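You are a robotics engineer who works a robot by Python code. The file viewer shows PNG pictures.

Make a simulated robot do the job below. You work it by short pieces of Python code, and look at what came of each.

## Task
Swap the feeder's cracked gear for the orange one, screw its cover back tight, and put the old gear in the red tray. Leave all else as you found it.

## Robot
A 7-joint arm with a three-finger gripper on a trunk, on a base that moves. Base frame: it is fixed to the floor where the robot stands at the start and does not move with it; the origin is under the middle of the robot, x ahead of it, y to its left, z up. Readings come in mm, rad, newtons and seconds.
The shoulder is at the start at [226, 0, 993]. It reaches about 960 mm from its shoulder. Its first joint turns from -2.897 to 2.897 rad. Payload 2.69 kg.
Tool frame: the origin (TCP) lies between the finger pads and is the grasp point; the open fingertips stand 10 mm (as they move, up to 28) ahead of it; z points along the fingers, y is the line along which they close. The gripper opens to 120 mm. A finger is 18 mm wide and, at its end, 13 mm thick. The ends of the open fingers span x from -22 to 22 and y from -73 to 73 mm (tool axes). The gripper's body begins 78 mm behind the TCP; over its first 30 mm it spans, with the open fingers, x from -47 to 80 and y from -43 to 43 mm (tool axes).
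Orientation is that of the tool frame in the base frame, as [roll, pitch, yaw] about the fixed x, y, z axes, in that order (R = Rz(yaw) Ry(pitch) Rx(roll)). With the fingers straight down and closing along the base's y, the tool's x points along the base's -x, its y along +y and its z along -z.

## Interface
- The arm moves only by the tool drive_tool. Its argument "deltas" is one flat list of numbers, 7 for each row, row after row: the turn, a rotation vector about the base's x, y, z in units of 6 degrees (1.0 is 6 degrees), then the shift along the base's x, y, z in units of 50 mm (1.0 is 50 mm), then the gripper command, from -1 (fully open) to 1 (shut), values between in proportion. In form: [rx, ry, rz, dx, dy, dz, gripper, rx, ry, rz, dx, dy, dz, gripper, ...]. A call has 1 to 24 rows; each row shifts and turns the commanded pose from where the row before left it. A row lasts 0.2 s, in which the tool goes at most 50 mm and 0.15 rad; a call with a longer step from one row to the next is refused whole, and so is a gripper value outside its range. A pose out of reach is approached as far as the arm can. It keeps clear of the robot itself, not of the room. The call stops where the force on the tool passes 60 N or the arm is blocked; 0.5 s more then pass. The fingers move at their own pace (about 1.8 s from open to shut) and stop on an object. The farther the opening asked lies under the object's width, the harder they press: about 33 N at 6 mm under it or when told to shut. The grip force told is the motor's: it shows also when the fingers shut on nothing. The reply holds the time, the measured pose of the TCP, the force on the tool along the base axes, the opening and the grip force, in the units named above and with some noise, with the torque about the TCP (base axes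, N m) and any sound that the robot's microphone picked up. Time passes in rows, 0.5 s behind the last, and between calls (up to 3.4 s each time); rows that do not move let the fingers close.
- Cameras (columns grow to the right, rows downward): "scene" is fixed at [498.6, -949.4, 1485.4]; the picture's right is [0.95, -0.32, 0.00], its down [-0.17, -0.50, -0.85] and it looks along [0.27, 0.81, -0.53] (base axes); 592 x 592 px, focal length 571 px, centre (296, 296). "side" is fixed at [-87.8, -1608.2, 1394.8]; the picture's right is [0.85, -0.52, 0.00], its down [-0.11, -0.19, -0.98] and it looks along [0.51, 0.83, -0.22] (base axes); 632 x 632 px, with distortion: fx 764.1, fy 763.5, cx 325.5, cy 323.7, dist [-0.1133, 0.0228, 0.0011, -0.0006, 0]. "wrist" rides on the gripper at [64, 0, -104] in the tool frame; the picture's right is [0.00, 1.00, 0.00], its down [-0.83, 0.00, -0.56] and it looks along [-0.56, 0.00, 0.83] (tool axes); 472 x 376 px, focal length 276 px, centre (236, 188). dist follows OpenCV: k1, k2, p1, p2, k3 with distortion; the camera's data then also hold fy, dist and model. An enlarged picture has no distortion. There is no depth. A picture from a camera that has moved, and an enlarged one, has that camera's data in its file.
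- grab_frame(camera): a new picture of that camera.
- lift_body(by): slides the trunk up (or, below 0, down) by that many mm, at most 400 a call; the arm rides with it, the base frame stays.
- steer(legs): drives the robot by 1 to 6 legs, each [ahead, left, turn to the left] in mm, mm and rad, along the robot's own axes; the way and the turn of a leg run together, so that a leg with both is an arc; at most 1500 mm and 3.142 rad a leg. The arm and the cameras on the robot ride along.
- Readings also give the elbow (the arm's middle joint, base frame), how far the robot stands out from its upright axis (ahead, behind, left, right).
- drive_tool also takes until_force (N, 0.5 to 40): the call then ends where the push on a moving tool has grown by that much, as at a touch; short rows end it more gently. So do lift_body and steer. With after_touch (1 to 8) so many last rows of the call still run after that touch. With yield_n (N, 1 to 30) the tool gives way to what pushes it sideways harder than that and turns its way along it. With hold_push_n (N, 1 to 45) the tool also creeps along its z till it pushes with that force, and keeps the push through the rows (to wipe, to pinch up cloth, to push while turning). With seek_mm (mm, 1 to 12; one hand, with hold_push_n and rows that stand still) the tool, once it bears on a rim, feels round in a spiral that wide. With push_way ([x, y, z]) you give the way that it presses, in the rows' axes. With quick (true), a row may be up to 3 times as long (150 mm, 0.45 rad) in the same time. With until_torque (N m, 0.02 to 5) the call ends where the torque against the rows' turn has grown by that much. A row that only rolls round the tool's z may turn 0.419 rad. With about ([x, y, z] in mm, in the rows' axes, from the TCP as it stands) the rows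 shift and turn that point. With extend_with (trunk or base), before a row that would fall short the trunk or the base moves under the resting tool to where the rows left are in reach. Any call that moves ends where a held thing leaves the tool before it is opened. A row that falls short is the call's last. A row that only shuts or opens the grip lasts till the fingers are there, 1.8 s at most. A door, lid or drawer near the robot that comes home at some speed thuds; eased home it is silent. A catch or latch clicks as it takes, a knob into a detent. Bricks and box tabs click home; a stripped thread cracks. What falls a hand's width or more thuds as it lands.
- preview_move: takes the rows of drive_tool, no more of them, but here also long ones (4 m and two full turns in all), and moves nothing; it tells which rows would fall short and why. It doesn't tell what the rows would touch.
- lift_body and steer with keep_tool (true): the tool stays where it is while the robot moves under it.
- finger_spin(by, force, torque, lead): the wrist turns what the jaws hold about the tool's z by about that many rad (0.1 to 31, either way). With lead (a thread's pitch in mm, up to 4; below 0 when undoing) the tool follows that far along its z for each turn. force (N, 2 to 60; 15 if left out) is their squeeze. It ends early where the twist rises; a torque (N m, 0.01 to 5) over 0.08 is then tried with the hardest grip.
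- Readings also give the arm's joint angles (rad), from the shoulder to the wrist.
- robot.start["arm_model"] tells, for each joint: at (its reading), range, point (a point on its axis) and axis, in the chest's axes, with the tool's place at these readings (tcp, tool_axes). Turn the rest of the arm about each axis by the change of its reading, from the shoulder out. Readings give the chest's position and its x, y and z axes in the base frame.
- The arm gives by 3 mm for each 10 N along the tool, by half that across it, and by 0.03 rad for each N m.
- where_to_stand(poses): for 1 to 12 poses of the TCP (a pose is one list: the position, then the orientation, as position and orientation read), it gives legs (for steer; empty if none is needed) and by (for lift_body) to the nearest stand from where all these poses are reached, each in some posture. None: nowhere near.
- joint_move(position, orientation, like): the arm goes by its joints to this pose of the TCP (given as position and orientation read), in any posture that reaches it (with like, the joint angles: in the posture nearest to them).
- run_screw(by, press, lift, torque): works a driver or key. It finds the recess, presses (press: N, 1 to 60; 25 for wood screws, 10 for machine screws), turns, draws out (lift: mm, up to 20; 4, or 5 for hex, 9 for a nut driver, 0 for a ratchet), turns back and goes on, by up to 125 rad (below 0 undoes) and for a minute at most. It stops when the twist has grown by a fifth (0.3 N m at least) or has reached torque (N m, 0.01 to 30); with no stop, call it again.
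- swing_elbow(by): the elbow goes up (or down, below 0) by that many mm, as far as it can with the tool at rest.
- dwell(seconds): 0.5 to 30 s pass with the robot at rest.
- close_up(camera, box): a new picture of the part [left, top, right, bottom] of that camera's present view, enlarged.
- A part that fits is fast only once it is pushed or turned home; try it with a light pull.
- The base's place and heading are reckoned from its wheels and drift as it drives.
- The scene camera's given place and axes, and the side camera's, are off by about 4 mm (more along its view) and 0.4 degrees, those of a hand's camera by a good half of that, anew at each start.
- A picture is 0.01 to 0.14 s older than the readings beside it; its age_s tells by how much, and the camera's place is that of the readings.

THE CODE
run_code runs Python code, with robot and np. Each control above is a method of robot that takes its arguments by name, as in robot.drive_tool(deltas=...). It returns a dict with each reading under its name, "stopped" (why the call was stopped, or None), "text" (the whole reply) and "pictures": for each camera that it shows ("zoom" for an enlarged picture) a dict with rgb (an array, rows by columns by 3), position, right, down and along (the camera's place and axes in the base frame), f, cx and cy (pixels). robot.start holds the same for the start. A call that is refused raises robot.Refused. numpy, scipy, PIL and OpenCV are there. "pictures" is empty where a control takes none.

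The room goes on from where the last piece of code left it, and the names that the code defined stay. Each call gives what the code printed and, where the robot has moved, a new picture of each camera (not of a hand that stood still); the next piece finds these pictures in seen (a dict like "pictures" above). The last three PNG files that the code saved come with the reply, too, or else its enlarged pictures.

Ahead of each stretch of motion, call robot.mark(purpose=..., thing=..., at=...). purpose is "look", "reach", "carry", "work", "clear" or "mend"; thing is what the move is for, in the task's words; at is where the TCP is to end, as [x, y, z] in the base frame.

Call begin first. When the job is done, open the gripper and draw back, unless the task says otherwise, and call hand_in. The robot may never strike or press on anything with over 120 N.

Request:
begin()

```text
The code runs in /workdir/runs/start0.
t: 0.0
position: [392.1, -268.6, 1027.0]
orientation: [3.141, 0.0, 3.14]
contact_force: [-0.1, 0.1, 0.1]
wrist_torque: [-0.01, -0.02, 0.0]
finger_gap: 119.8
grasp_force: 0.1
joint angles: [-0.192, 1.95, 0.956, 2.115, 0.906, 1.841, 1.004]
elbow: [552.3, 34.8, 1143.9]
trunk travel left (down, up): [-570.0, 43.0]
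robot x, y, heading: [2.0, -3.6, 0.0]
stands out: [630.0, 306.0, 306.0, 350.0]
chest position: [125.0, 0.1, 992.4]
chest axes: [[1.0, 0.0, 0.0], [0.0, 1.0, 0.0], [0.0, 0.0, 1.0]]
at 0 s; pictures: scene, wrist, side
```

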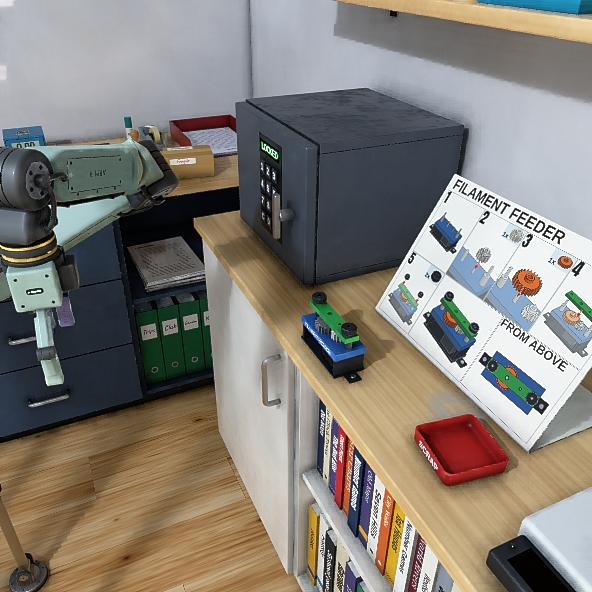

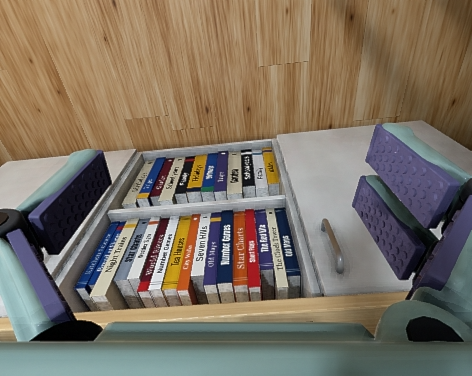

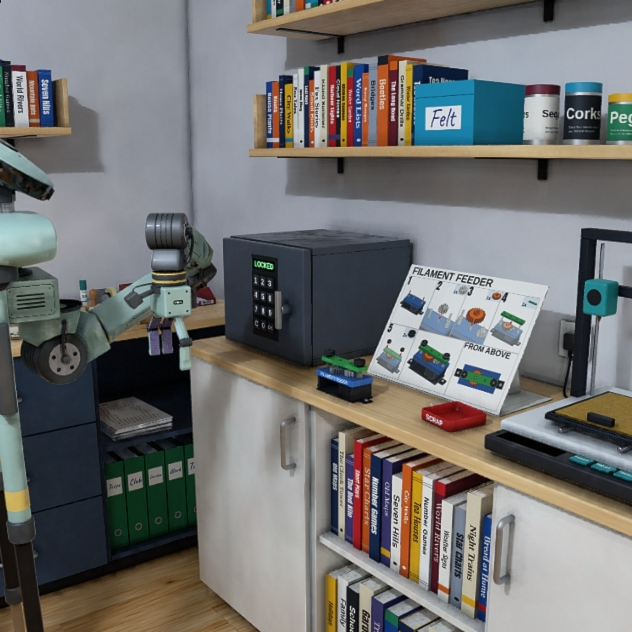

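```python
from PIL import Image
def save(p,name): Image.fromarray(p['rgb']).save(name)
r=robot.close_up(camera='scene',box=[370,165,592,460]); save(r['pictures']['zoom'],'a.png')
r=robot.close_up(camera='scene',box=[285,280,385,390]); save(r['pictures']['zoom'],'b.png')
r=robot.close_up(camera='side',box=[295,325,395,425]); save(r['pictures']['zoom'],'c.png')
print({k:v for k,v in r['pictures']['zoom'].items() if k!='rgb'}, r['pictures']['zoom']['rgb'].shape)
print(robot.start.keys()); print(robot.start['arm_model'])
```

```text
{'position': array([  -87.8, -1608.2,  1394.8]), 'right': array([ 0.8533, -0.5214,  0.    ]), 'down': array([-0.1141, -0.1867, -0.9758]), 'along': array([ 0.5088,  0.8326, -0.2188]), 'f': 4813.2, 'cx': 192.6, 'cy': -8.2, 'age_s': 0.021} (632, 632, 3)
dict_keys(['stopped', 'text', 't', 'position', 'orientation', 'contact_force', 'wrist_torque', 'finger_gap', 'grasp_force', 'joint angles', 'elbow', 'trunk travel left (down, up)', 'robot x, y, heading', 'stands out', 'chest position', 'chest axes', 'pictures', 'arm_model'])
{'at': [-0.19268, 1.94901, 0.95557, 2.11621, 0.9067, 1.8408, 1.00322], 'range': [[-2.86234, 2.86234], [-1.15192, 2.16421], [-2.56563, 2.56563], [0.03491, 2.56563], [-2.86234, 2.86234], [-2.00713, 2.00713], [-3.00197, 3.00197]], 'point': [[100.0, 0.0, 100.0], [100.0, 0.0, 0.0], [198.5, 19.2, 39.9], [426.5, 34.3, 151.9], [393.3, -69.3, 203.6], [266.5, -268.2, 268.9], [266.4, -268.2, 198.9]], 'axis': [[0.0, 0.0, -1.0], [0.1915, -0.9815, 0.0], [0.9121, 0.1779, 0.3693], [0.4065, -0.5087, -0.7589], [-0.5183, -0.8125, 0.267], [0.843, -0.5378, -0.0001], [-0.0002, -0.0001, -1.0]], 'slides': [False, False, False, False, False, False, False], 'tcp': [266.4, -268.2, 33.5], 'tool_axes': [[-1.0, 0.0004, 0.0002], [0.0004, 1.0, -0.0001], [-0.0002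, -0.0001, -1.0]]}
at 0 s; pictures: a.png, b.png, c.png
```

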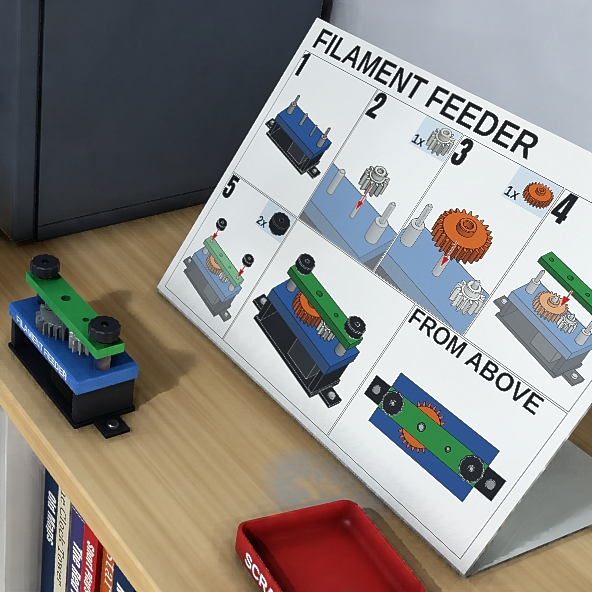

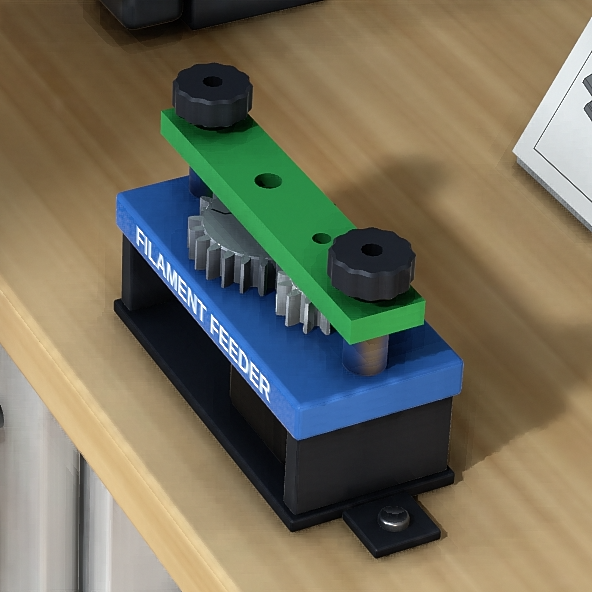

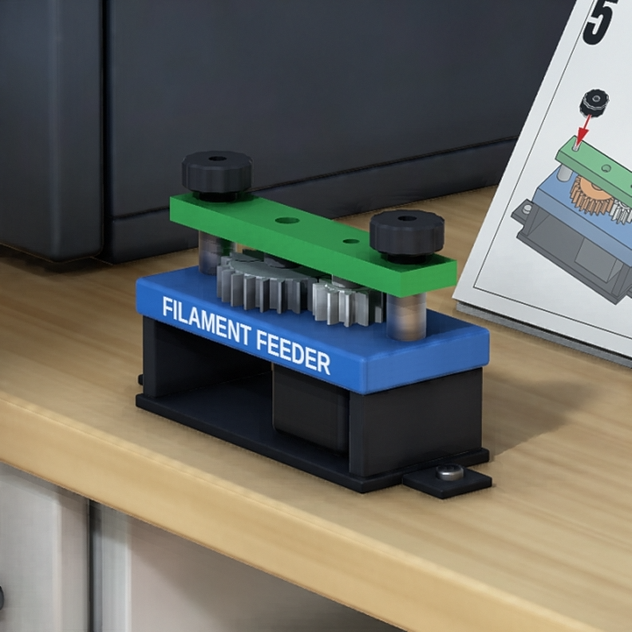

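```python
r=robot.close_up(camera='side',box=[365,255,555,425]); save(r['pictures']['zoom'],'a.png')
r=robot.close_up(camera='side',box=[452,340,632,520]); save(r['pictures']['zoom'],'b.png')
r=robot.close_up(camera='scene',box=[400,390,592,592]); save(r['pictures']['zoom'],'c.png')
```

```text
at 0 s; pictures: a.png, b.png, c.png
```

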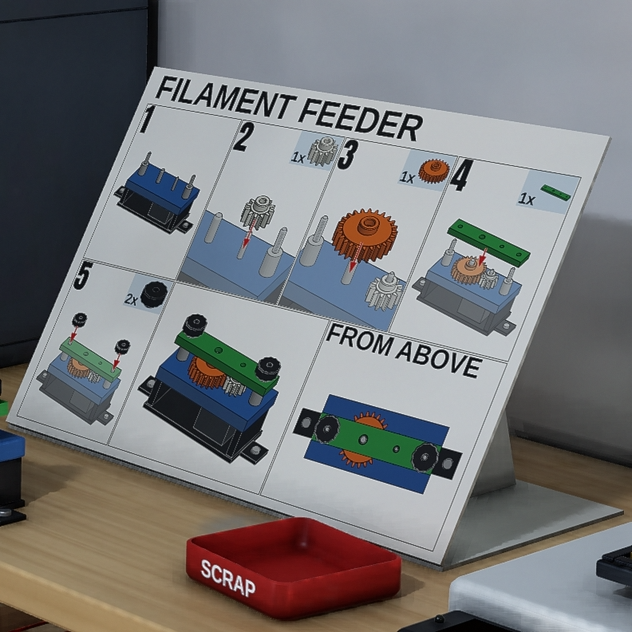

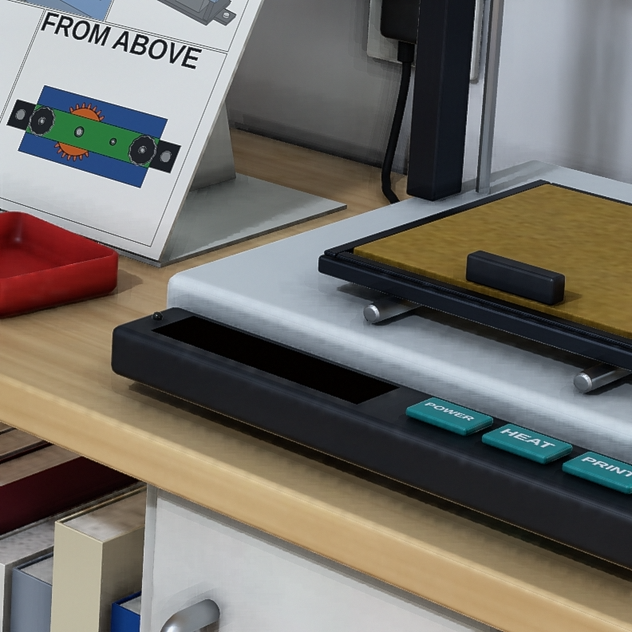

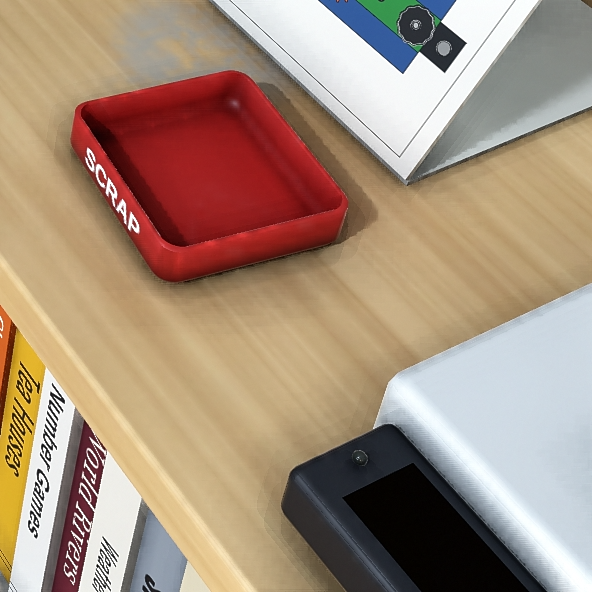

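```python
r=robot.close_up(camera='scene',box=[0,70,260,330]); save(r['pictures']['zoom'],'a.png')
r=robot.close_up(camera='side',box=[210,210,420,420]); save(r['pictures']['zoom'],'b.png')
r=robot.close_up(camera='side',box=[400,0,632,232]); save(r['pictures']['zoom'],'c.png')
```

```text
at 0 s; pictures: a.png, b.png, c.png
```

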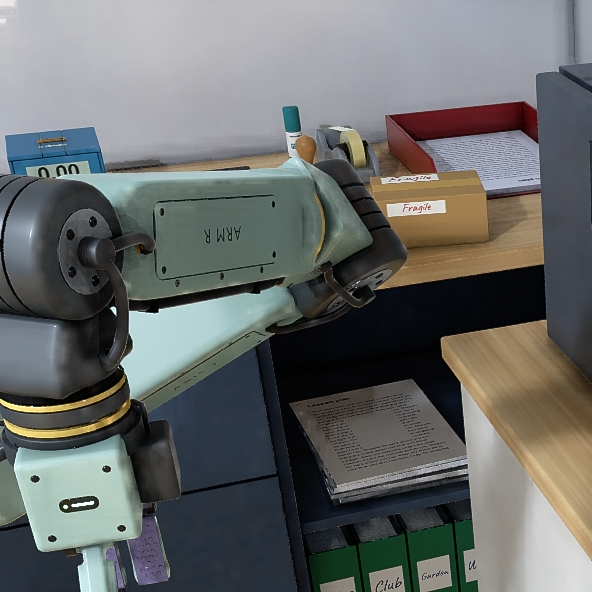

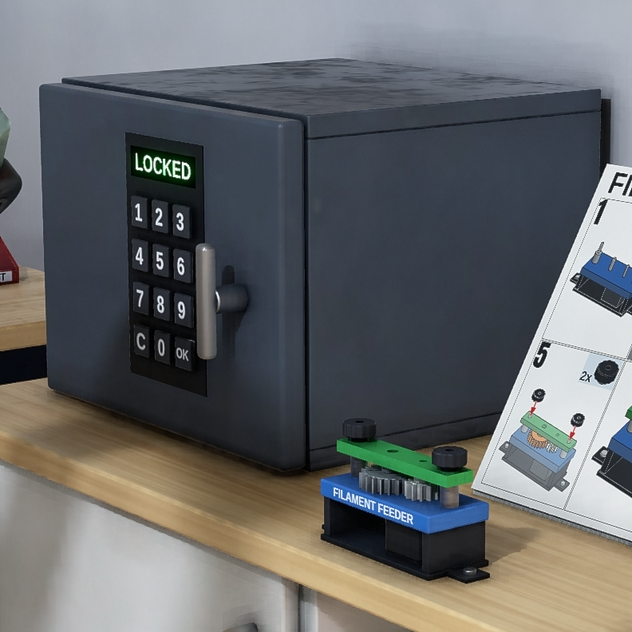

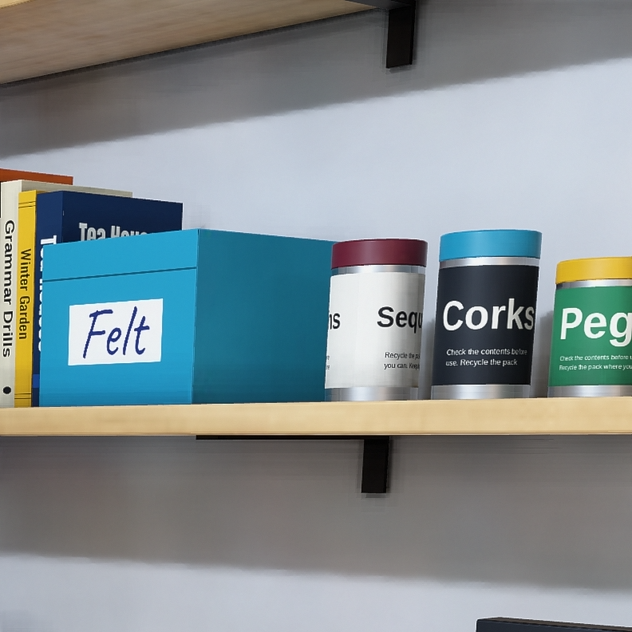

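```python
import cv2
from scipy.spatial.transform import Rotation as Rot
np.set_printoptions(precision=2,suppress=True,linewidth=160)
def ray(p,u,v):
    if 'dist' in p and p['dist'] is not None:
        K=np.array([[p['f'],0,p['cx']],[0,p.get('fy',p['f']),p['cy']],[0,0,1.]])
        x,y=cv2.undistortPoints(np.array([[[u,v]]],float),K,np.array(p['dist'],float)).ravel()
    else:
        x=(u-p['cx'])/p['f']; y=(v-p['cy'])/p['f']
    d=np.array(p['along'])+x*np.array(p['right'])+y*np.array(p['down'])
    return np.array(p['position'],float), d/np.linalg.norm(d)
def tri(*obs):
    A=np.zeros((3,3));b=np.zeros(3);rs=[]
    for p,u,v in obs:
        o,d=ray(p,u,v);M=np.eye(3)-np.outer(d,d);A+=M;b+=M@o;rs.append((o,M))
    X=np.linalg.solve(A,b)
    return X,[round(float(np.linalg.norm(M@(X-o))),1) for o,M in rs]
def onz(p,u,v,z):
    o,d=ray(p,u,v); return o+d*(z-o[2])/d[2]
def proj(p,X):
    q=np.array(X,float)-np.array(p['position'])
    x=q@np.array(p['right']);y=q@np.array(p['down']);z=q@np.array(p['along'])
    return np.array([p['cx']+p['f']*x/z,p['cy']+p['f']*y/z])
S0=robot.start['pictures']
print({k:{kk:vv for kk,vv in v.items() if kk!='rgb'} for k,v in S0.items()})
zs=robot.close_up(camera='scene',box=[285,280,385,390])['pictures']['zoom']
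zd=robot.close_up(camera='side',box=[295,325,395,425])['pictures']['zoom']
for n,a,b in [('nutL',(212,81),(216,158)),('nutR',(371,249),(407,217)),('hole1',(267,181),(287,220)),('hole2',(322,238),(351,241)),('screw',(393,515),(449,470)),
   ('cover FR top',(352,319),(399,271)),('cover BR top',(425,299),(456,261)),('cover FL top',(161,112),(170,197)),('blue FR',(297,411),(365,366)),('blue BR',(463,361),(490,331)),('blue FL',(117,195),(136,280)),('tab',(377,558),(443,499))]:
    print(n,*tri((zs,*a),(zd,*b)))
sc=S0['scene'];sd=S0['side']
for n,a,b in [('tray near',(452,475),(450,421)),('card BR',(529,453),(498,416)),('card TL',(456,174),(412,264)),('card BL',(375,308),(366,374)),('printer corner',(525,520),(501,420)),('table corner',(194,219),(190,345)),('safe top',(319,145),(311,249))]:
    print(n,*tri((sc,*a),(sd,*b)))
```

```text
{'scene': {'position': array([ 498.6, -949.4, 1485.4]), 'right': array([ 0.95, -0.32,  0.  ]), 'down': array([-0.17, -0.5 , -0.85]), 'along': array([ 0.27,  0.81, -0.53]), 'f': 570.8, 'cx': 296.0, 'cy': 296.0, 'age_s': 0.042}, 'wrist': {'position': array([ 328.2, -269.1, 1132.1]), 'right': array([-0.01,  1.  , -0.  ]), 'down': array([0.83, 0.01, 0.56]), 'along': array([ 0.56,  0.  , -0.83]), 'f': 276.3, 'cx': 236.0, 'cy': 188.0, 'age_s': 0.035}, 'side': {'position': array([  -87.8, -1608.2,  1394.8]), 'right': array([ 0.85, -0.52,  0.  ]), 'down': array([-0.11, -0.19, -0.98]), 'along': array([ 0.51,  0.83, -0.22]), 'f': 764.1, 'cx': 325.5, 'cy': 323.7, 'fy': 763.5, 'dist': array([-0.11,  0.02,  0.  , -0.  ,  0.  ]), 'model': 'radial', 'age_s': 0.021}}
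nutL [ 817.7 -137.   946. ] [3.6, 3.6]
nutR [ 829.48 -245.48  946.81] [3.8, 3.8]
hole1 [ 821.79 -179.    931.45] [3.9, 3.9]
hole2 [ 826.7  -214.12  930.99] [3.8, 3.8]
screw [ 832.48 -268.26  859.03] [4.3, 4.3]
cover FR top [ 818.62 -257.47  931.39] [3.5, 3.5]
cover BR top [ 844.85 -253.9   930.33] [3.8, 3.8]
cover FL top [ 803.2  -127.82  931.07] [3.7, 3.7]
blue FR [ 802.58 -258.48  900.  ] [4.7, 4.7]
blue BR [ 860.63 -252.45  901.7 ] [4.1, 4.1]
blue FL [ 787.09 -129.82  902.01] [3.8, 3.8]
tab [ 822.47 -279.44  853.22] [4.2, 4.2]
tray near [ 865.25 -518.34  877.46] [1.6, 1.6]
card BR [1006.88 -504.93  856.82] [3.6, 3.6]
card TL [1108.88  -71.29 1117.9 ] [1.6, 1.6]
card BL [965.9  -73.18 848.72] [4.1, 4.1]
printer corner [ 895.29 -625.64  906.14] [3.4, 3.4]
table corner [689.42 437.44 859.62] [13.8, 13.8]
safe top [ 879.43   47.71 1159.42] [2.2, 2.2]
at 0 s; pictures: 011_zoom.png, 012_zoom.png
```

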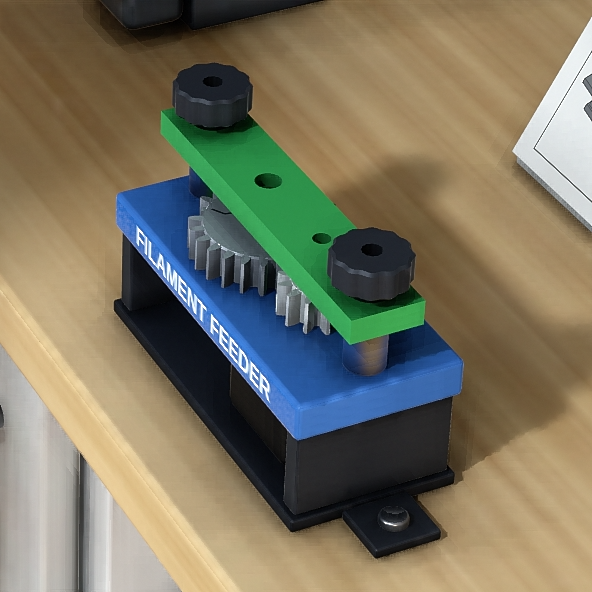

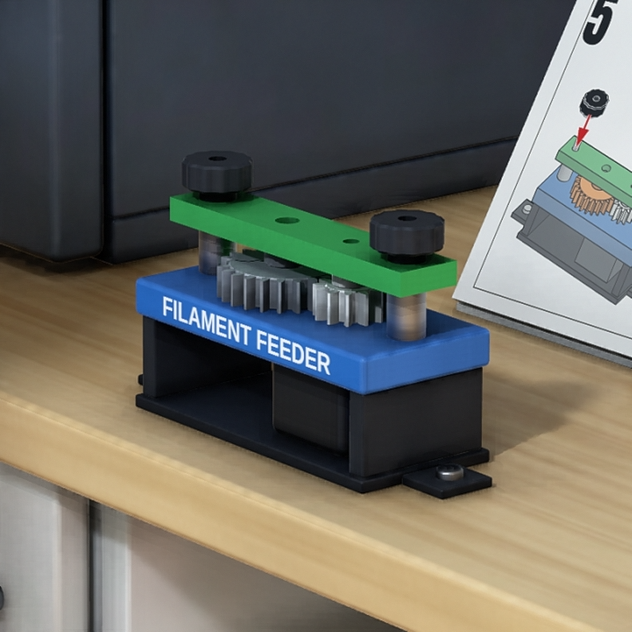

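```python
r=robot.close_up(camera='side',box=[532,350,632,450]); save(r['pictures']['zoom'],'a.png')
r=robot.close_up(camera='scene',box=[400,360,500,460]); save(r['pictures']['zoom'],'b.png')
r=robot.close_up(camera='side',box=[532,220,632,320]); save(r['pictures']['zoom'],'c.png')
print(onz(sd,632,400,930),onz(sd,632,430,930),onz(sd,550,410,930),onz(sd,610,392,930))
```

```text
[1149.08 -731.15  930.  ] [1007.74 -837.51  930.  ] [ 966.92 -684.54  930.  ] [1154.52 -673.67  930.  ]
at 0 s; pictures: a.png, b.png, c.png
```

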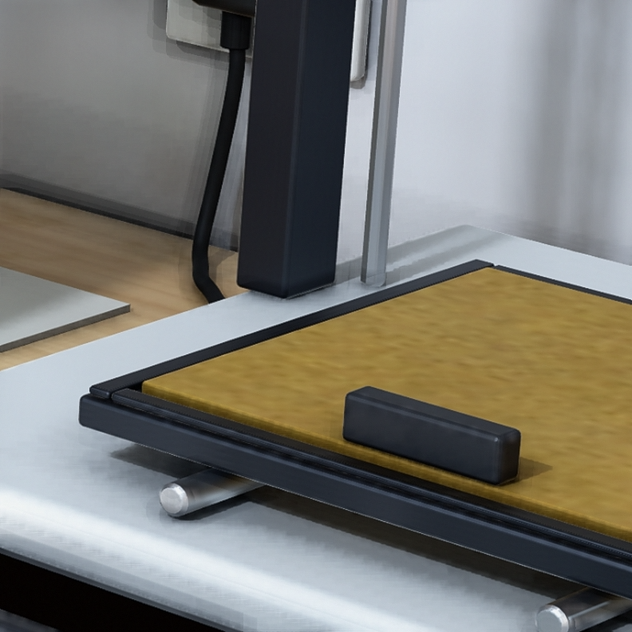

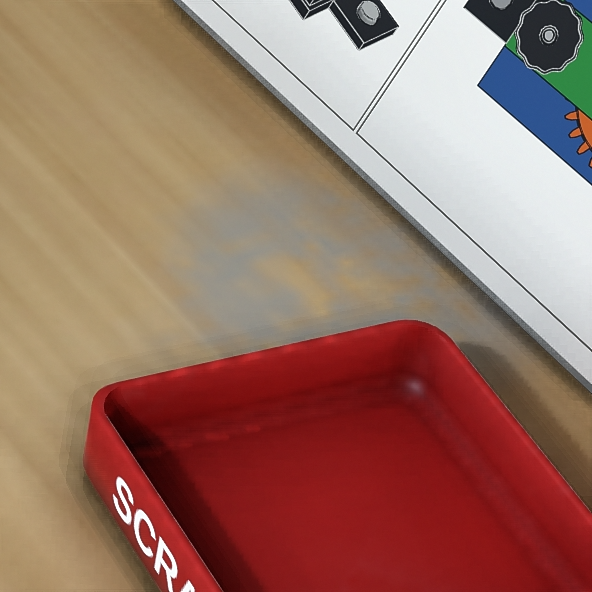

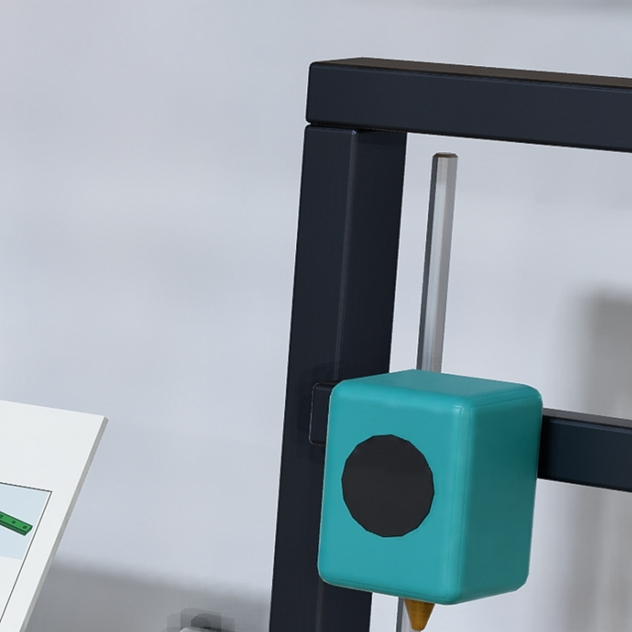

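```python
r=robot.close_up(camera='side',box=[312,345,357,390]); save(r['pictures']['zoom'],'a.png')
r=robot.close_up(camera='scene',box=[295,275,355,335]); save(r['pictures']['zoom'],'b.png')
r=robot.close_up(camera='side',box=[0,250,230,480]); save(r['pictures']['zoom'],'c.png')
for uv in [(194,219),(300,365),(470,590),(307,289),(240,213),(375,315),(529,455),(592,430),(490,565)]: print(uv,onz(sc,*uv,850))
```

```text
(194, 219) [688.21 488.3  850.  ]
(300, 365) [ 757.47 -197.53  850.  ]
(470, 590) [ 810.28 -650.85  850.  ]
(307, 289) [856.03  44.68 850.  ]
(240, 213) [815.9  488.17 850.  ]
(375, 315) [951.85 -94.15 850.  ]
(529, 455) [1006.96 -501.16  850.  ]
(592, 430) [1131.1  -489.67  850.  ]
(490, 565) [ 850.59 -631.49  850.  ]
at 0 s; pictures: a.png, b.png, c.png
```

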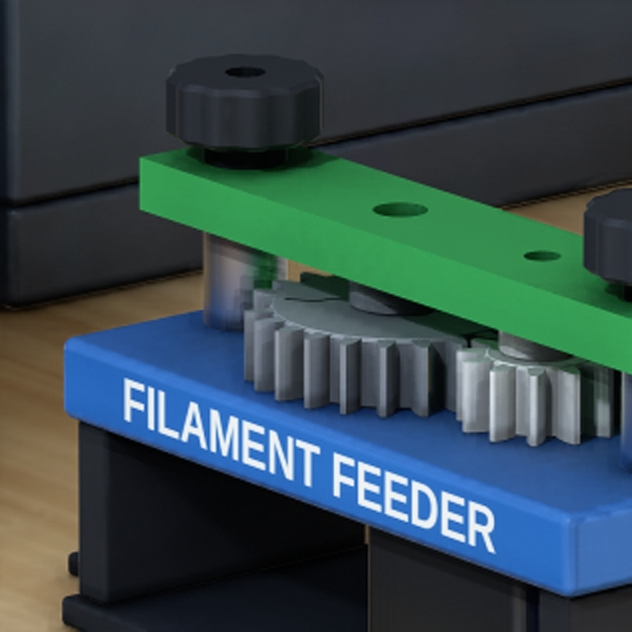

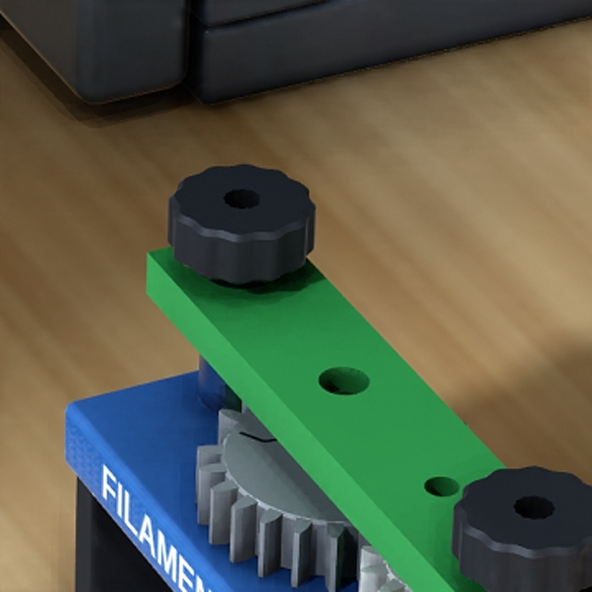

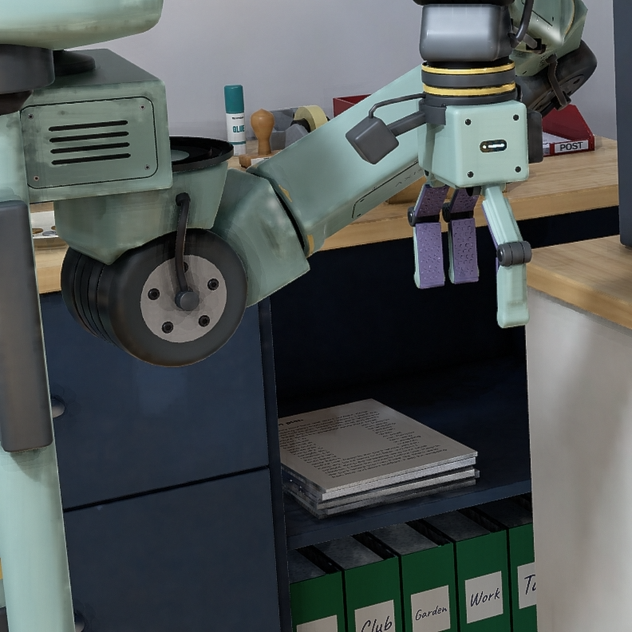

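```python
for uv in [(117,195),(190,176),(161,112),(250,112),(330,195),(425,299),(463,361)]: print('sc',uv,onz(zs,*uv,862))
for uv in [(136,280),(200,265),(170,197),(250,196),(456,261),(490,331)]: print('sd',uv,onz(zd,*uv,862))
pi=np.pi
P=[[818,-137,940,pi,0,pi],[829,-245,940,pi,0,pi],[822,-180,910,pi,0,-pi/2+.1],[900,-480,875,pi,0,-pi/2+.1],[850,-340,865,pi,0,-pi/2+.1],[850,-70,865,pi,0,-pi/2+.1]]
print(robot.where_to_stand(poses=P)['text'])
print(robot.preview_move(deltas=[0,0,0,(780-392)/50,(-137+268)/50,(1080-1027)/50,0])['text'])
```

```text
sc (117, 195) [804.98 -68.66 862.  ]
sc (190, 176) [834.57 -65.29 862.  ]
sc (161, 112) [839.33 -20.26 862.  ]
sc (250, 112) [871.46 -31.   862.  ]
sc (330, 195) [878.69 -93.31 862.  ]
sc (425, 299) [ 885.22 -163.9   862.  ]
sc (463, 361) [ 882.86 -200.78  862.  ]
sd (136, 280) [857.64 -17.74 862.  ]
sd (200, 265) [890.86 -12.44 862.  ]
sd (170, 197) [935.09  84.09 862.  ]
sd (250, 196) [964.98  67.74 862.  ]
sd (456, 261) [982.41 -61.45 862.  ]
sd (490, 331) [ 937.68 -149.64  862.  ]
legs: [[225.0, -150.0, 0.0]]
by: 0.0
every row is in reach
at 0 s; pictures: scene, wrist, side
```

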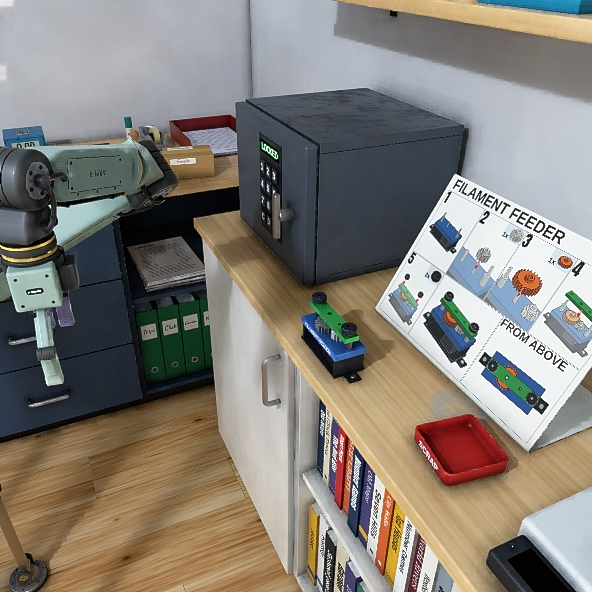

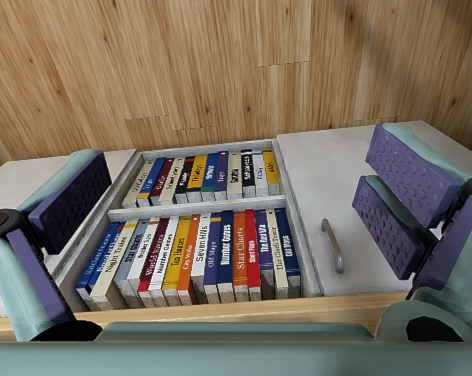

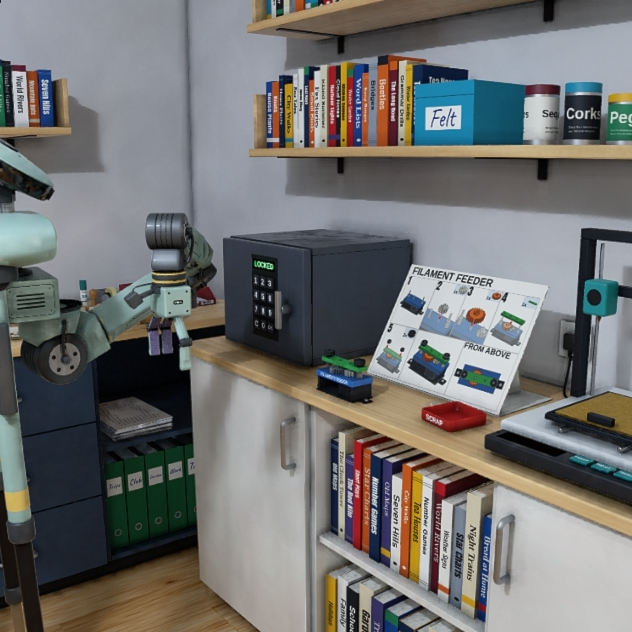

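```python
robot.mark(purpose='reach',thing='feeder',at=[590,-480,1027])
r=robot.steer(legs=[[200,-210,0]])
print(r['text'])
```

```text
t: 2.5
position: [588.7, -481.8, 1026.7]
orientation: [-3.141, 0.002, 3.137]
contact_force: [-0.4, 0.4, -0.2]
wrist_torque: [-0.02, 0.02, 0.01]
finger_gap: 119.8
grasp_force: 0.0
joint angles: [-0.192, 1.95, 0.955, 2.117, 0.906, 1.841, 1.004]
elbow: [750.8, -179.0, 1145.0]
trunk travel left (down, up): [-570.0, 43.0]
robot x, y, heading: [196.5, -213.1, -0.005]
stands out: [630.0, 306.0, 306.0, 350.0]
chest position: [322.5, -211.3, 992.8]
chest axes: [[1.0, -0.0044, -0.0003], [0.0044, 1.0, 0.0001], [0.0003, -0.0001, 1.0]]
at 3 s; pictures: scene, wrist, side
```

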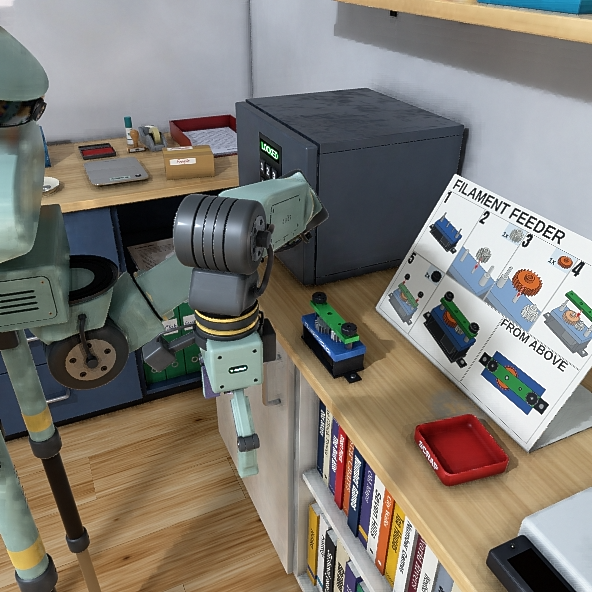

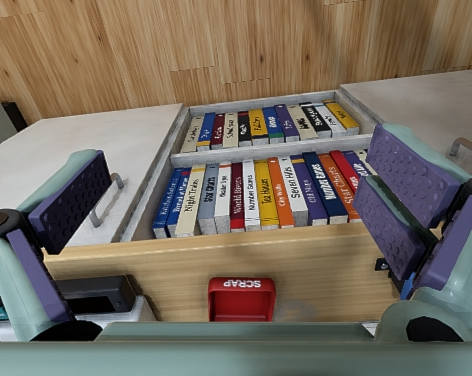

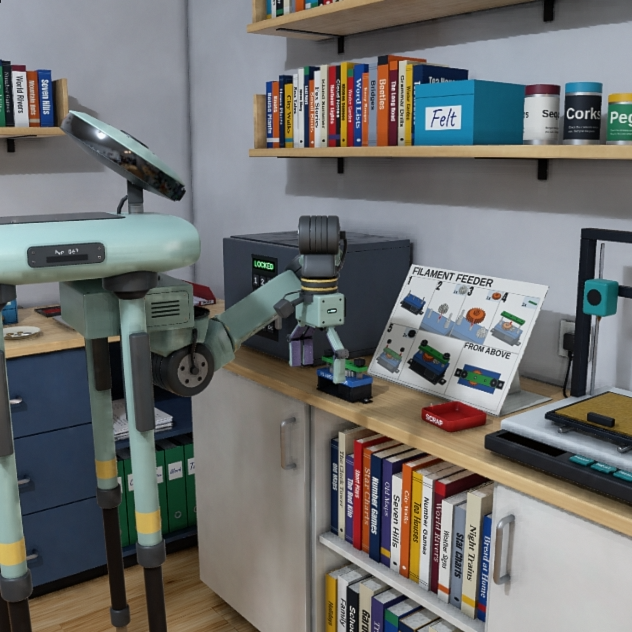

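```python
last=r
def Rof(o): return Rot.from_euler('xyz',o)
def Rdown(yaw): return Rot.from_euler('xyz',[pi,0,yaw])
def gcmd(gap): return float(np.clip(1-gap/60.,-1,1))
def brief(r):
    print('t',r['t'],'pos',r['position'],'ori',r['orientation'],'F',r['contact_force'],'T',r['wrist_torque'],'gap',r['finger_gap'],'grip',r['grasp_force'],'stop',r['stopped'])
    print('  q',r['joint angles'],'elbow',r['elbow'],'chest',r['chest position'])
    known=('t:','position','orientation','contact_force','wrist_torque','finger_gap','grasp_force','joint angles','elbow','trunk travel','robot x','stands out','chest ')
    for l in r['text'].split('\n'):
        if l.strip() and not l.startswith(known): print('  >>',l)
def path_rows(p0,R0,pts,R1,g0,g1,step=40.,rstep=0.13,nmin=2,grange=(0,1),rrange=(0,1),ease=True):
    P=np.array([p0]+list(pts),float)
    # rounded polyline
    if len(P)>2:
        for _ in range(3):
            Q=[P[0]]
            for i in range(1,len(P)-1):
                a,b,c=P[i-1],P[i],P[i+1]
                Q+= [b+(a-b)*min(.25,15/max(np.linalg.norm(a-b),1e-6)), b+(c-b)*min(.25,15/max(np.linalg.norm(c-b),1e-6))]
            P=np.array(Q+[P[-1]])
    s=np.r_[0,np.cumsum(np.linalg.norm(np.diff(P,axis=0),axis=1))]; L=s[-1]
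    rv=(R1*R0.inv()).as_rotvec() if R1 is not None else np.zeros(3)
    A=np.linalg.norm(rv)/(rrange[1]-rrange[0])
    for n in range(nmin,25):
        w=np.ones(n)
        if ease and n>=4: w[0]=.55;w[-1]=.4
        if ease and n>=7: w[-2]=.75
        u=np.r_[0,np.cumsum(w)/w.sum()]
        if np.diff(u).max()*L<=step and np.diff(u).max()*A<=rstep: break
    X=np.array([np.interp(u*L,s,P[:,k]) for k in range(3)]).T if L>1e-6 else np.repeat(P[:1],n+1,0)
    ur=np.clip((u-rrange[0])/(rrange[1]-rrange[0]),0,1); ug=np.clip((u-grange[0])/(grange[1]-grange[0]),0,1)
    rows=[]
    for i in range(n):
        rows+=list(rv*(ur[i+1]-ur[i])/np.radians(6))+list((X[i+1]-X[i])/50)+[g0+(g1-g0)*ug[i+1]]
    return [float(v) for v in rows]
G=-1.0
def go(pts,yaw=None,gap=None,R=None,still=0,kw={},prev=False,gjump=False,**k):
    global last,G
    pts=np.atleast_2d(np.array(pts,float))
    g1=G if gap is None else gcmd(gap)
    R1=R if R is not None else (Rdown(yaw) if yaw is not None else None)
    rows=path_rows(np.array(last['position']),Rof(last['orientation']),pts,R1,g1 if gjump else G,g1,**k)
    rows+=[0,0,0,0,0,0,g1]*still
    if prev: print(len(rows)//7,robot.preview_move(deltas=rows)['text']); return
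    last=robot.drive_tool(deltas=rows,**kw); G=g1; brief(last); return last
YF=-pi/2+0.107
go([[829,-245,1020]],yaw=YF,prev=True)
robot.mark(purpose='reach',thing='near thumb nut of the cover',at=[829,-245,1020])
go([[829,-245,1020]],yaw=YF)
```

```text
15 every row is in reach
t 6.0 pos [828.0, -245.2, 1020.5] ori [3.141, -0.004, -1.461] F [0.2, -0.1, -0.5] T [-0.03, 0.01, 0.03] gap 119.8 grip 0.1 stop None
  q [-0.976, 1.958, 1.126, 1.869, 1.049, 1.84, 0.401] elbow [633.6, 37.8, 1142.3] chest [322.6, -211.6, 992.6]
  >> joints allow a turn about the tool's z of: [2.618, -3.491]
at 6 s; pictures: scene, wrist, side
```

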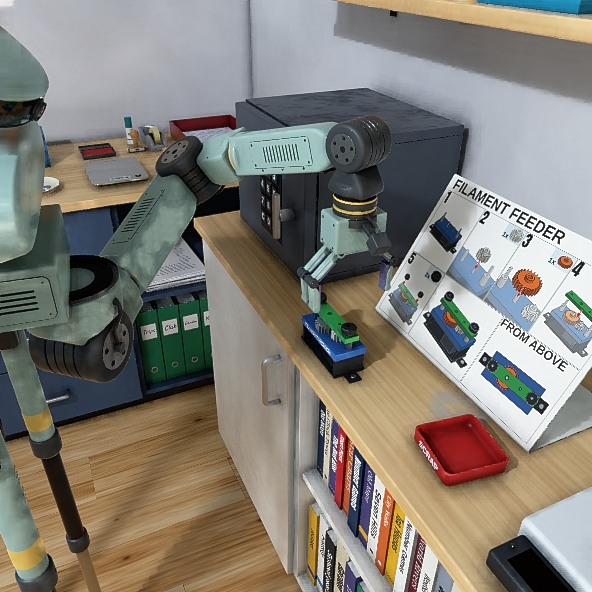

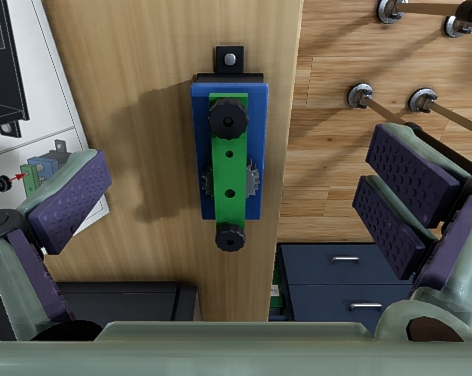

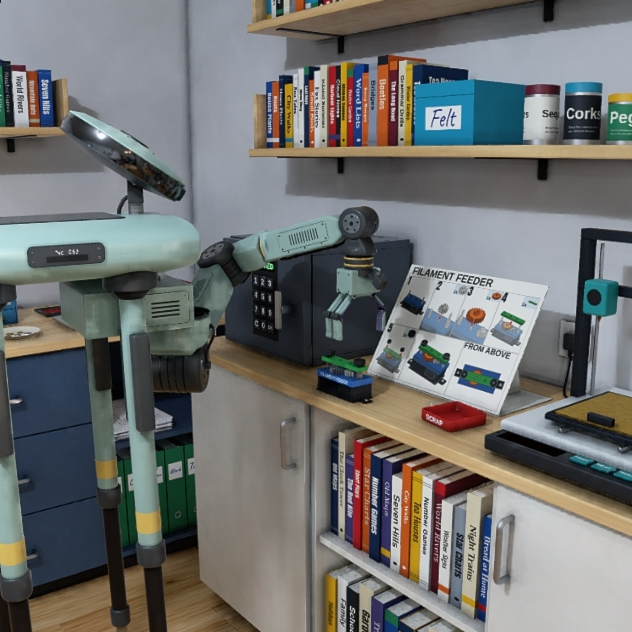

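```python
W1=seen['wrist']
r=robot.close_up(camera='scene',box=[30,90,250,230]); save(r['pictures']['zoom'],'a.png')
r=robot.close_up(camera='wrist',box=[130,30,330,270]); Z1=r['pictures']['zoom']; save(Z1,'b.png')
r=robot.close_up(camera='side',box=[0,290,80,370]); save(r['pictures']['zoom'],'c.png')
```

```text
at 6 s; pictures: a.png, b.png, c.png
```

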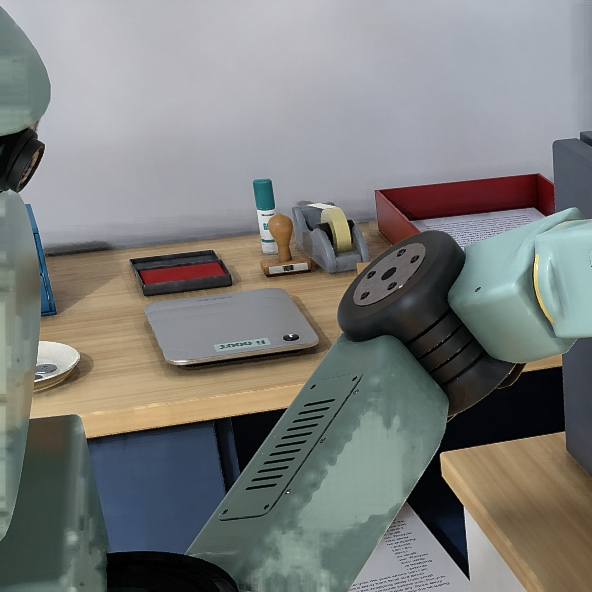

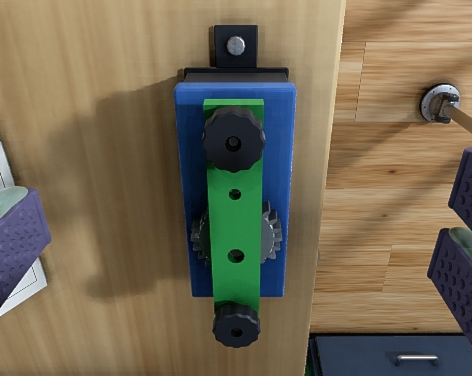

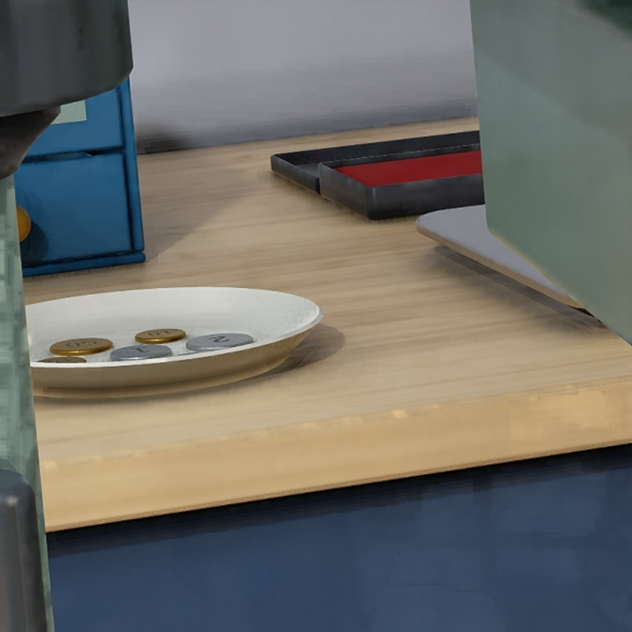

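```python
def zoom(cam,box,name=None):
    p=robot.close_up(camera=cam,box=[int(round(b)) for b in box])['pictures']['zoom']
    if name: save(p,name)
    return p
def zat(cam,X,half,name=None):
    p=robot.grab_frame(camera=cam)['pictures'][cam]
    if cam=='side':
        q=np.array(X,float)-p['position']; x=q@p['right']/(q@p['along']); y=q@p['down']/(q@p['along']); r2=x*x+y*y; k=1-0.1133*r2+0.0228*r2*r2
        u,v=p['cx']+p['f']*x*k,p['cy']+p['f']*y*k
    else: u,v=proj(p,X)
    H,Wd=p['rgb'].shape[:2]; hv=half*H/Wd
    u=np.clip(u,half,Wd-half); v=np.clip(v,hv,H-hv)
    return zoom(cam,[u-half,v-hv,u+half,v+hv],name)
def show(p,name,gain=1.0,gam=1.0,scale=2,marks=[],circles=[],grid=0):
    im=(255*np.clip(gain*(p['rgb']/255.)**gam,0,1)).astype(np.uint8)
    im=cv2.resize(im,None,fx=scale,fy=scale,interpolation=cv2.INTER_CUBIC)
    for X in marks:
        u,v=proj(p,X)*scale; cv2.drawMarker(im,(int(round(u)),int(round(v))),(255,0,0),cv2.MARKER_CROSS,10,1)
    for C,rad in circles:
        pts=np.array([proj(p,np.array(C)+rad*np.array([np.cos(a),np.sin(a),0]))*scale for a in np.linspace(0,2*pi,48,endpoint=False)])
        for q in pts: cv2.circle(im,(int(round(q[0])),int(round(q[1]))),1,(255,255,0),-1)
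    if grid:
        for k in range(0,max(p['rgb'].shape),grid):
            cv2.line(im,(k*scale,0),(k*scale,8),(255,255,0),1); cv2.putText(im,str(k),(k*scale+2,20),0,.4,(255,255,0),1)
            cv2.line(im,(0,k*scale),(8,k*scale),(255,255,0),1); cv2.putText(im,str(k),(10,k*scale+4),0,.4,(255,255,0),1)
    Image.fromarray(im).save(name)
Za=zoom('wrist',[188,88,268,168]); show(Za,'a.png',gam=.55,grid=50)
Zb=zoom('wrist',[190,178,270,258]); show(Zb,'b.png',gam=.55,grid=50)
for z in (Za,Zb,W1): print({k:v for k,v in z.items() if k!='rgb'})
```

```text
{'position': array([ 833.5, -307.8, 1125.3]), 'right': array([-0.99, -0.11,  0.  ]), 'down': array([-0.09,  0.83,  0.55]), 'along': array([-0.06,  0.55, -0.83]), 'f': 1298.6, 'cx': 273.6, 'cy': 470.0, 'age_s': 0.03}
{'position': array([ 833.5, -307.8, 1125.3]), 'right': array([-0.99, -0.11,  0.  ]), 'down': array([-0.09,  0.83,  0.55]), 'along': array([-0.06,  0.55, -0.83]), 'f': 1298.6, 'cx': 264.2, 'cy': 47.0, 'age_s': 0.03}
{'position': array([ 833.5, -307.8, 1125.3]), 'right': array([-0.99, -0.11,  0.  ]), 'down': array([-0.09,  0.83,  0.55]), 'along': array([-0.06,  0.55, -0.83]), 'f': 276.3, 'cx': 236.0, 'cy': 188.0, 'age_s': 0.03}
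at 6 s; pictures: a.png, b.png
```

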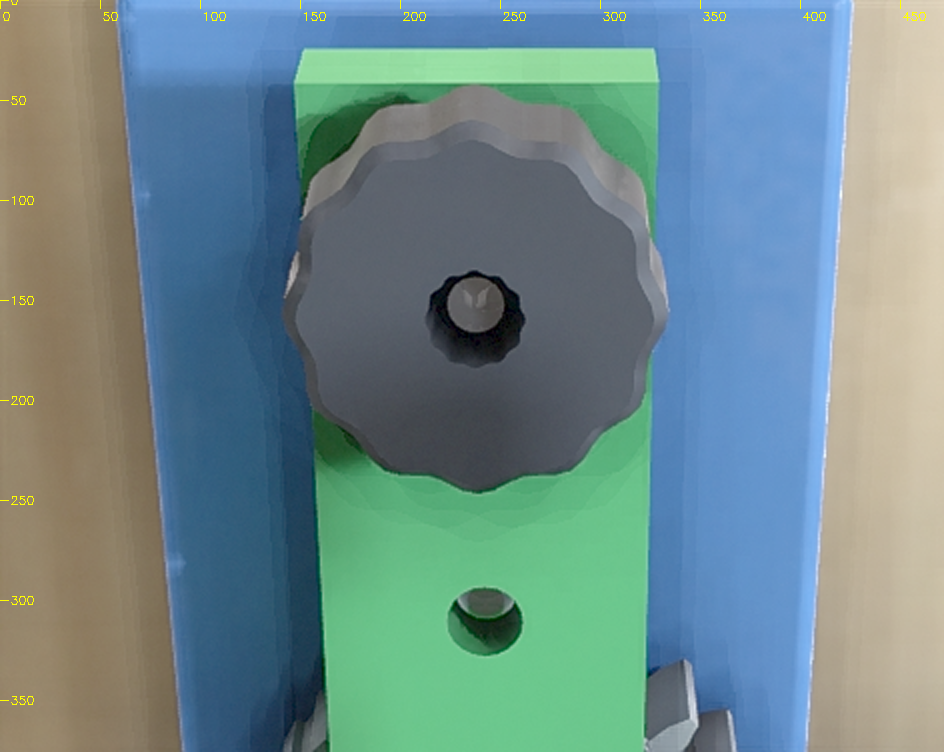

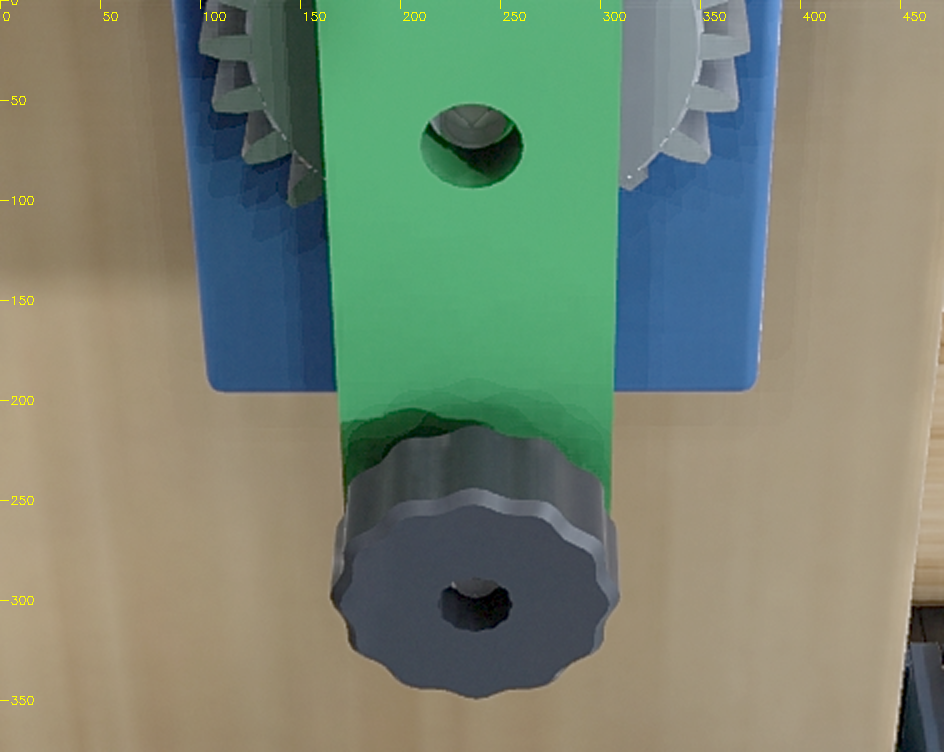

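```python
for z in (940,943,946,949,952):
    a=onz(Za,237.7,159.5,z);b=onz(Zb,237.5,301.5,z);h2=onz(Za,242.5,310.5,z-15.3);h1=onz(Zb,236,72.7,z-15.3)
    print(z,a,b,h2,h1,round(np.linalg.norm(a-b),2),'dia',np.linalg.norm(onz(Za,142,158,z-1)-onz(Za,334,157,z-1)),'cover w',np.linalg.norm(onz(Za,147,42,z-15.3)-onz(Za,329,41,z-15.3)), np.degrees(np.arctan2(*(b-a)[1::-1])))
print(tri((Za,237.7,159.5),(zs,371,249)),tri((Za,237.7,159.5),(zd,407,217)))
print(tri((Zb,237.5,301.5),(zs,212,81)),tri((Zb,237.5,301.5),(zd,216,158)))
# heights from side view along the near nut's axis
def zon(p,u,v,xy):
    o,d=ray(p,u,v); t=((np.array(xy)-o[:2])@d[:2])/(d[:2]@d[:2]); return (o+t*d)[2]
Zs=zat('side',[829,-245,925],22); show(Zs,'a.png',gam=.6,scale=1,grid=50)
Zc=zat('scene',[829,-245,925],25); show(Zc,'b.png',gam=.6,scale=1,grid=50)
Zg=zat('side',[828,-245,1020],45); show(Zg,'c.png',gam=.8,scale=1,grid=50,marks=[np.array(last['position'])+Rof(last['orientation']).apply(v) for v in ([0,0,0],[9,-60,10],[-9,-60,10],[22,60,10],[-22,60,10],[22,73,10],[-22,73,10])])
```

```text
940 [ 831.13 -239.66  940.  ] [ 818.17 -125.12  940.  ] [ 827.52 -207.42  924.7 ] [ 823.16 -169.04  924.7 ] 115.27 dia 28.512519726118114 cover w 27.6857841284705 96.45948004434806
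943 [ 831.17 -240.76  943.  ] [ 818.42 -128.08  943.  ] [ 827.61 -208.92  927.7 ] [ 823.32 -171.12  927.7 ] 113.4 dia 28.05338092215477 cover w 27.27173950042757 96.4594800443481
946 [ 831.21 -241.86  946.  ] [ 818.66 -131.04  946.  ] [ 827.7  -210.43  930.7 ] [ 823.47 -173.19  930.7 ] 111.53 dia 27.59424211819164 cover w 26.85769487238464 96.4594800443481
949 [ 831.25 -242.96  949.  ] [ 818.91 -133.99  949.  ] [ 827.79 -211.93  933.7 ] [ 823.63 -175.27  933.7 ] 109.67 dia 27.135103314228406 cover w 26.443650244341708 96.45948004434808
952 [ 831.29 -244.07  952.  ] [ 819.16 -136.95  952.  ] [ 827.88 -213.43  936.7 ] [ 823.78 -177.35  936.7 ] 107.8 dia 26.675964510265057 cover w 26.02960561629878 96.45948004434807
(array([ 829.8 , -240.47,  945.05]), [1.7, 1.7]) (array([ 832.92, -242.93,  944.79]), [2.2, 2.2])
(array([ 818.29, -127.32,  942.41]), [0.1, 0.1]) (array([ 820.59, -133.66,  945.11]), [3.1, 3.1])
at 6 s; pictures: a.png, b.png, c.png
```

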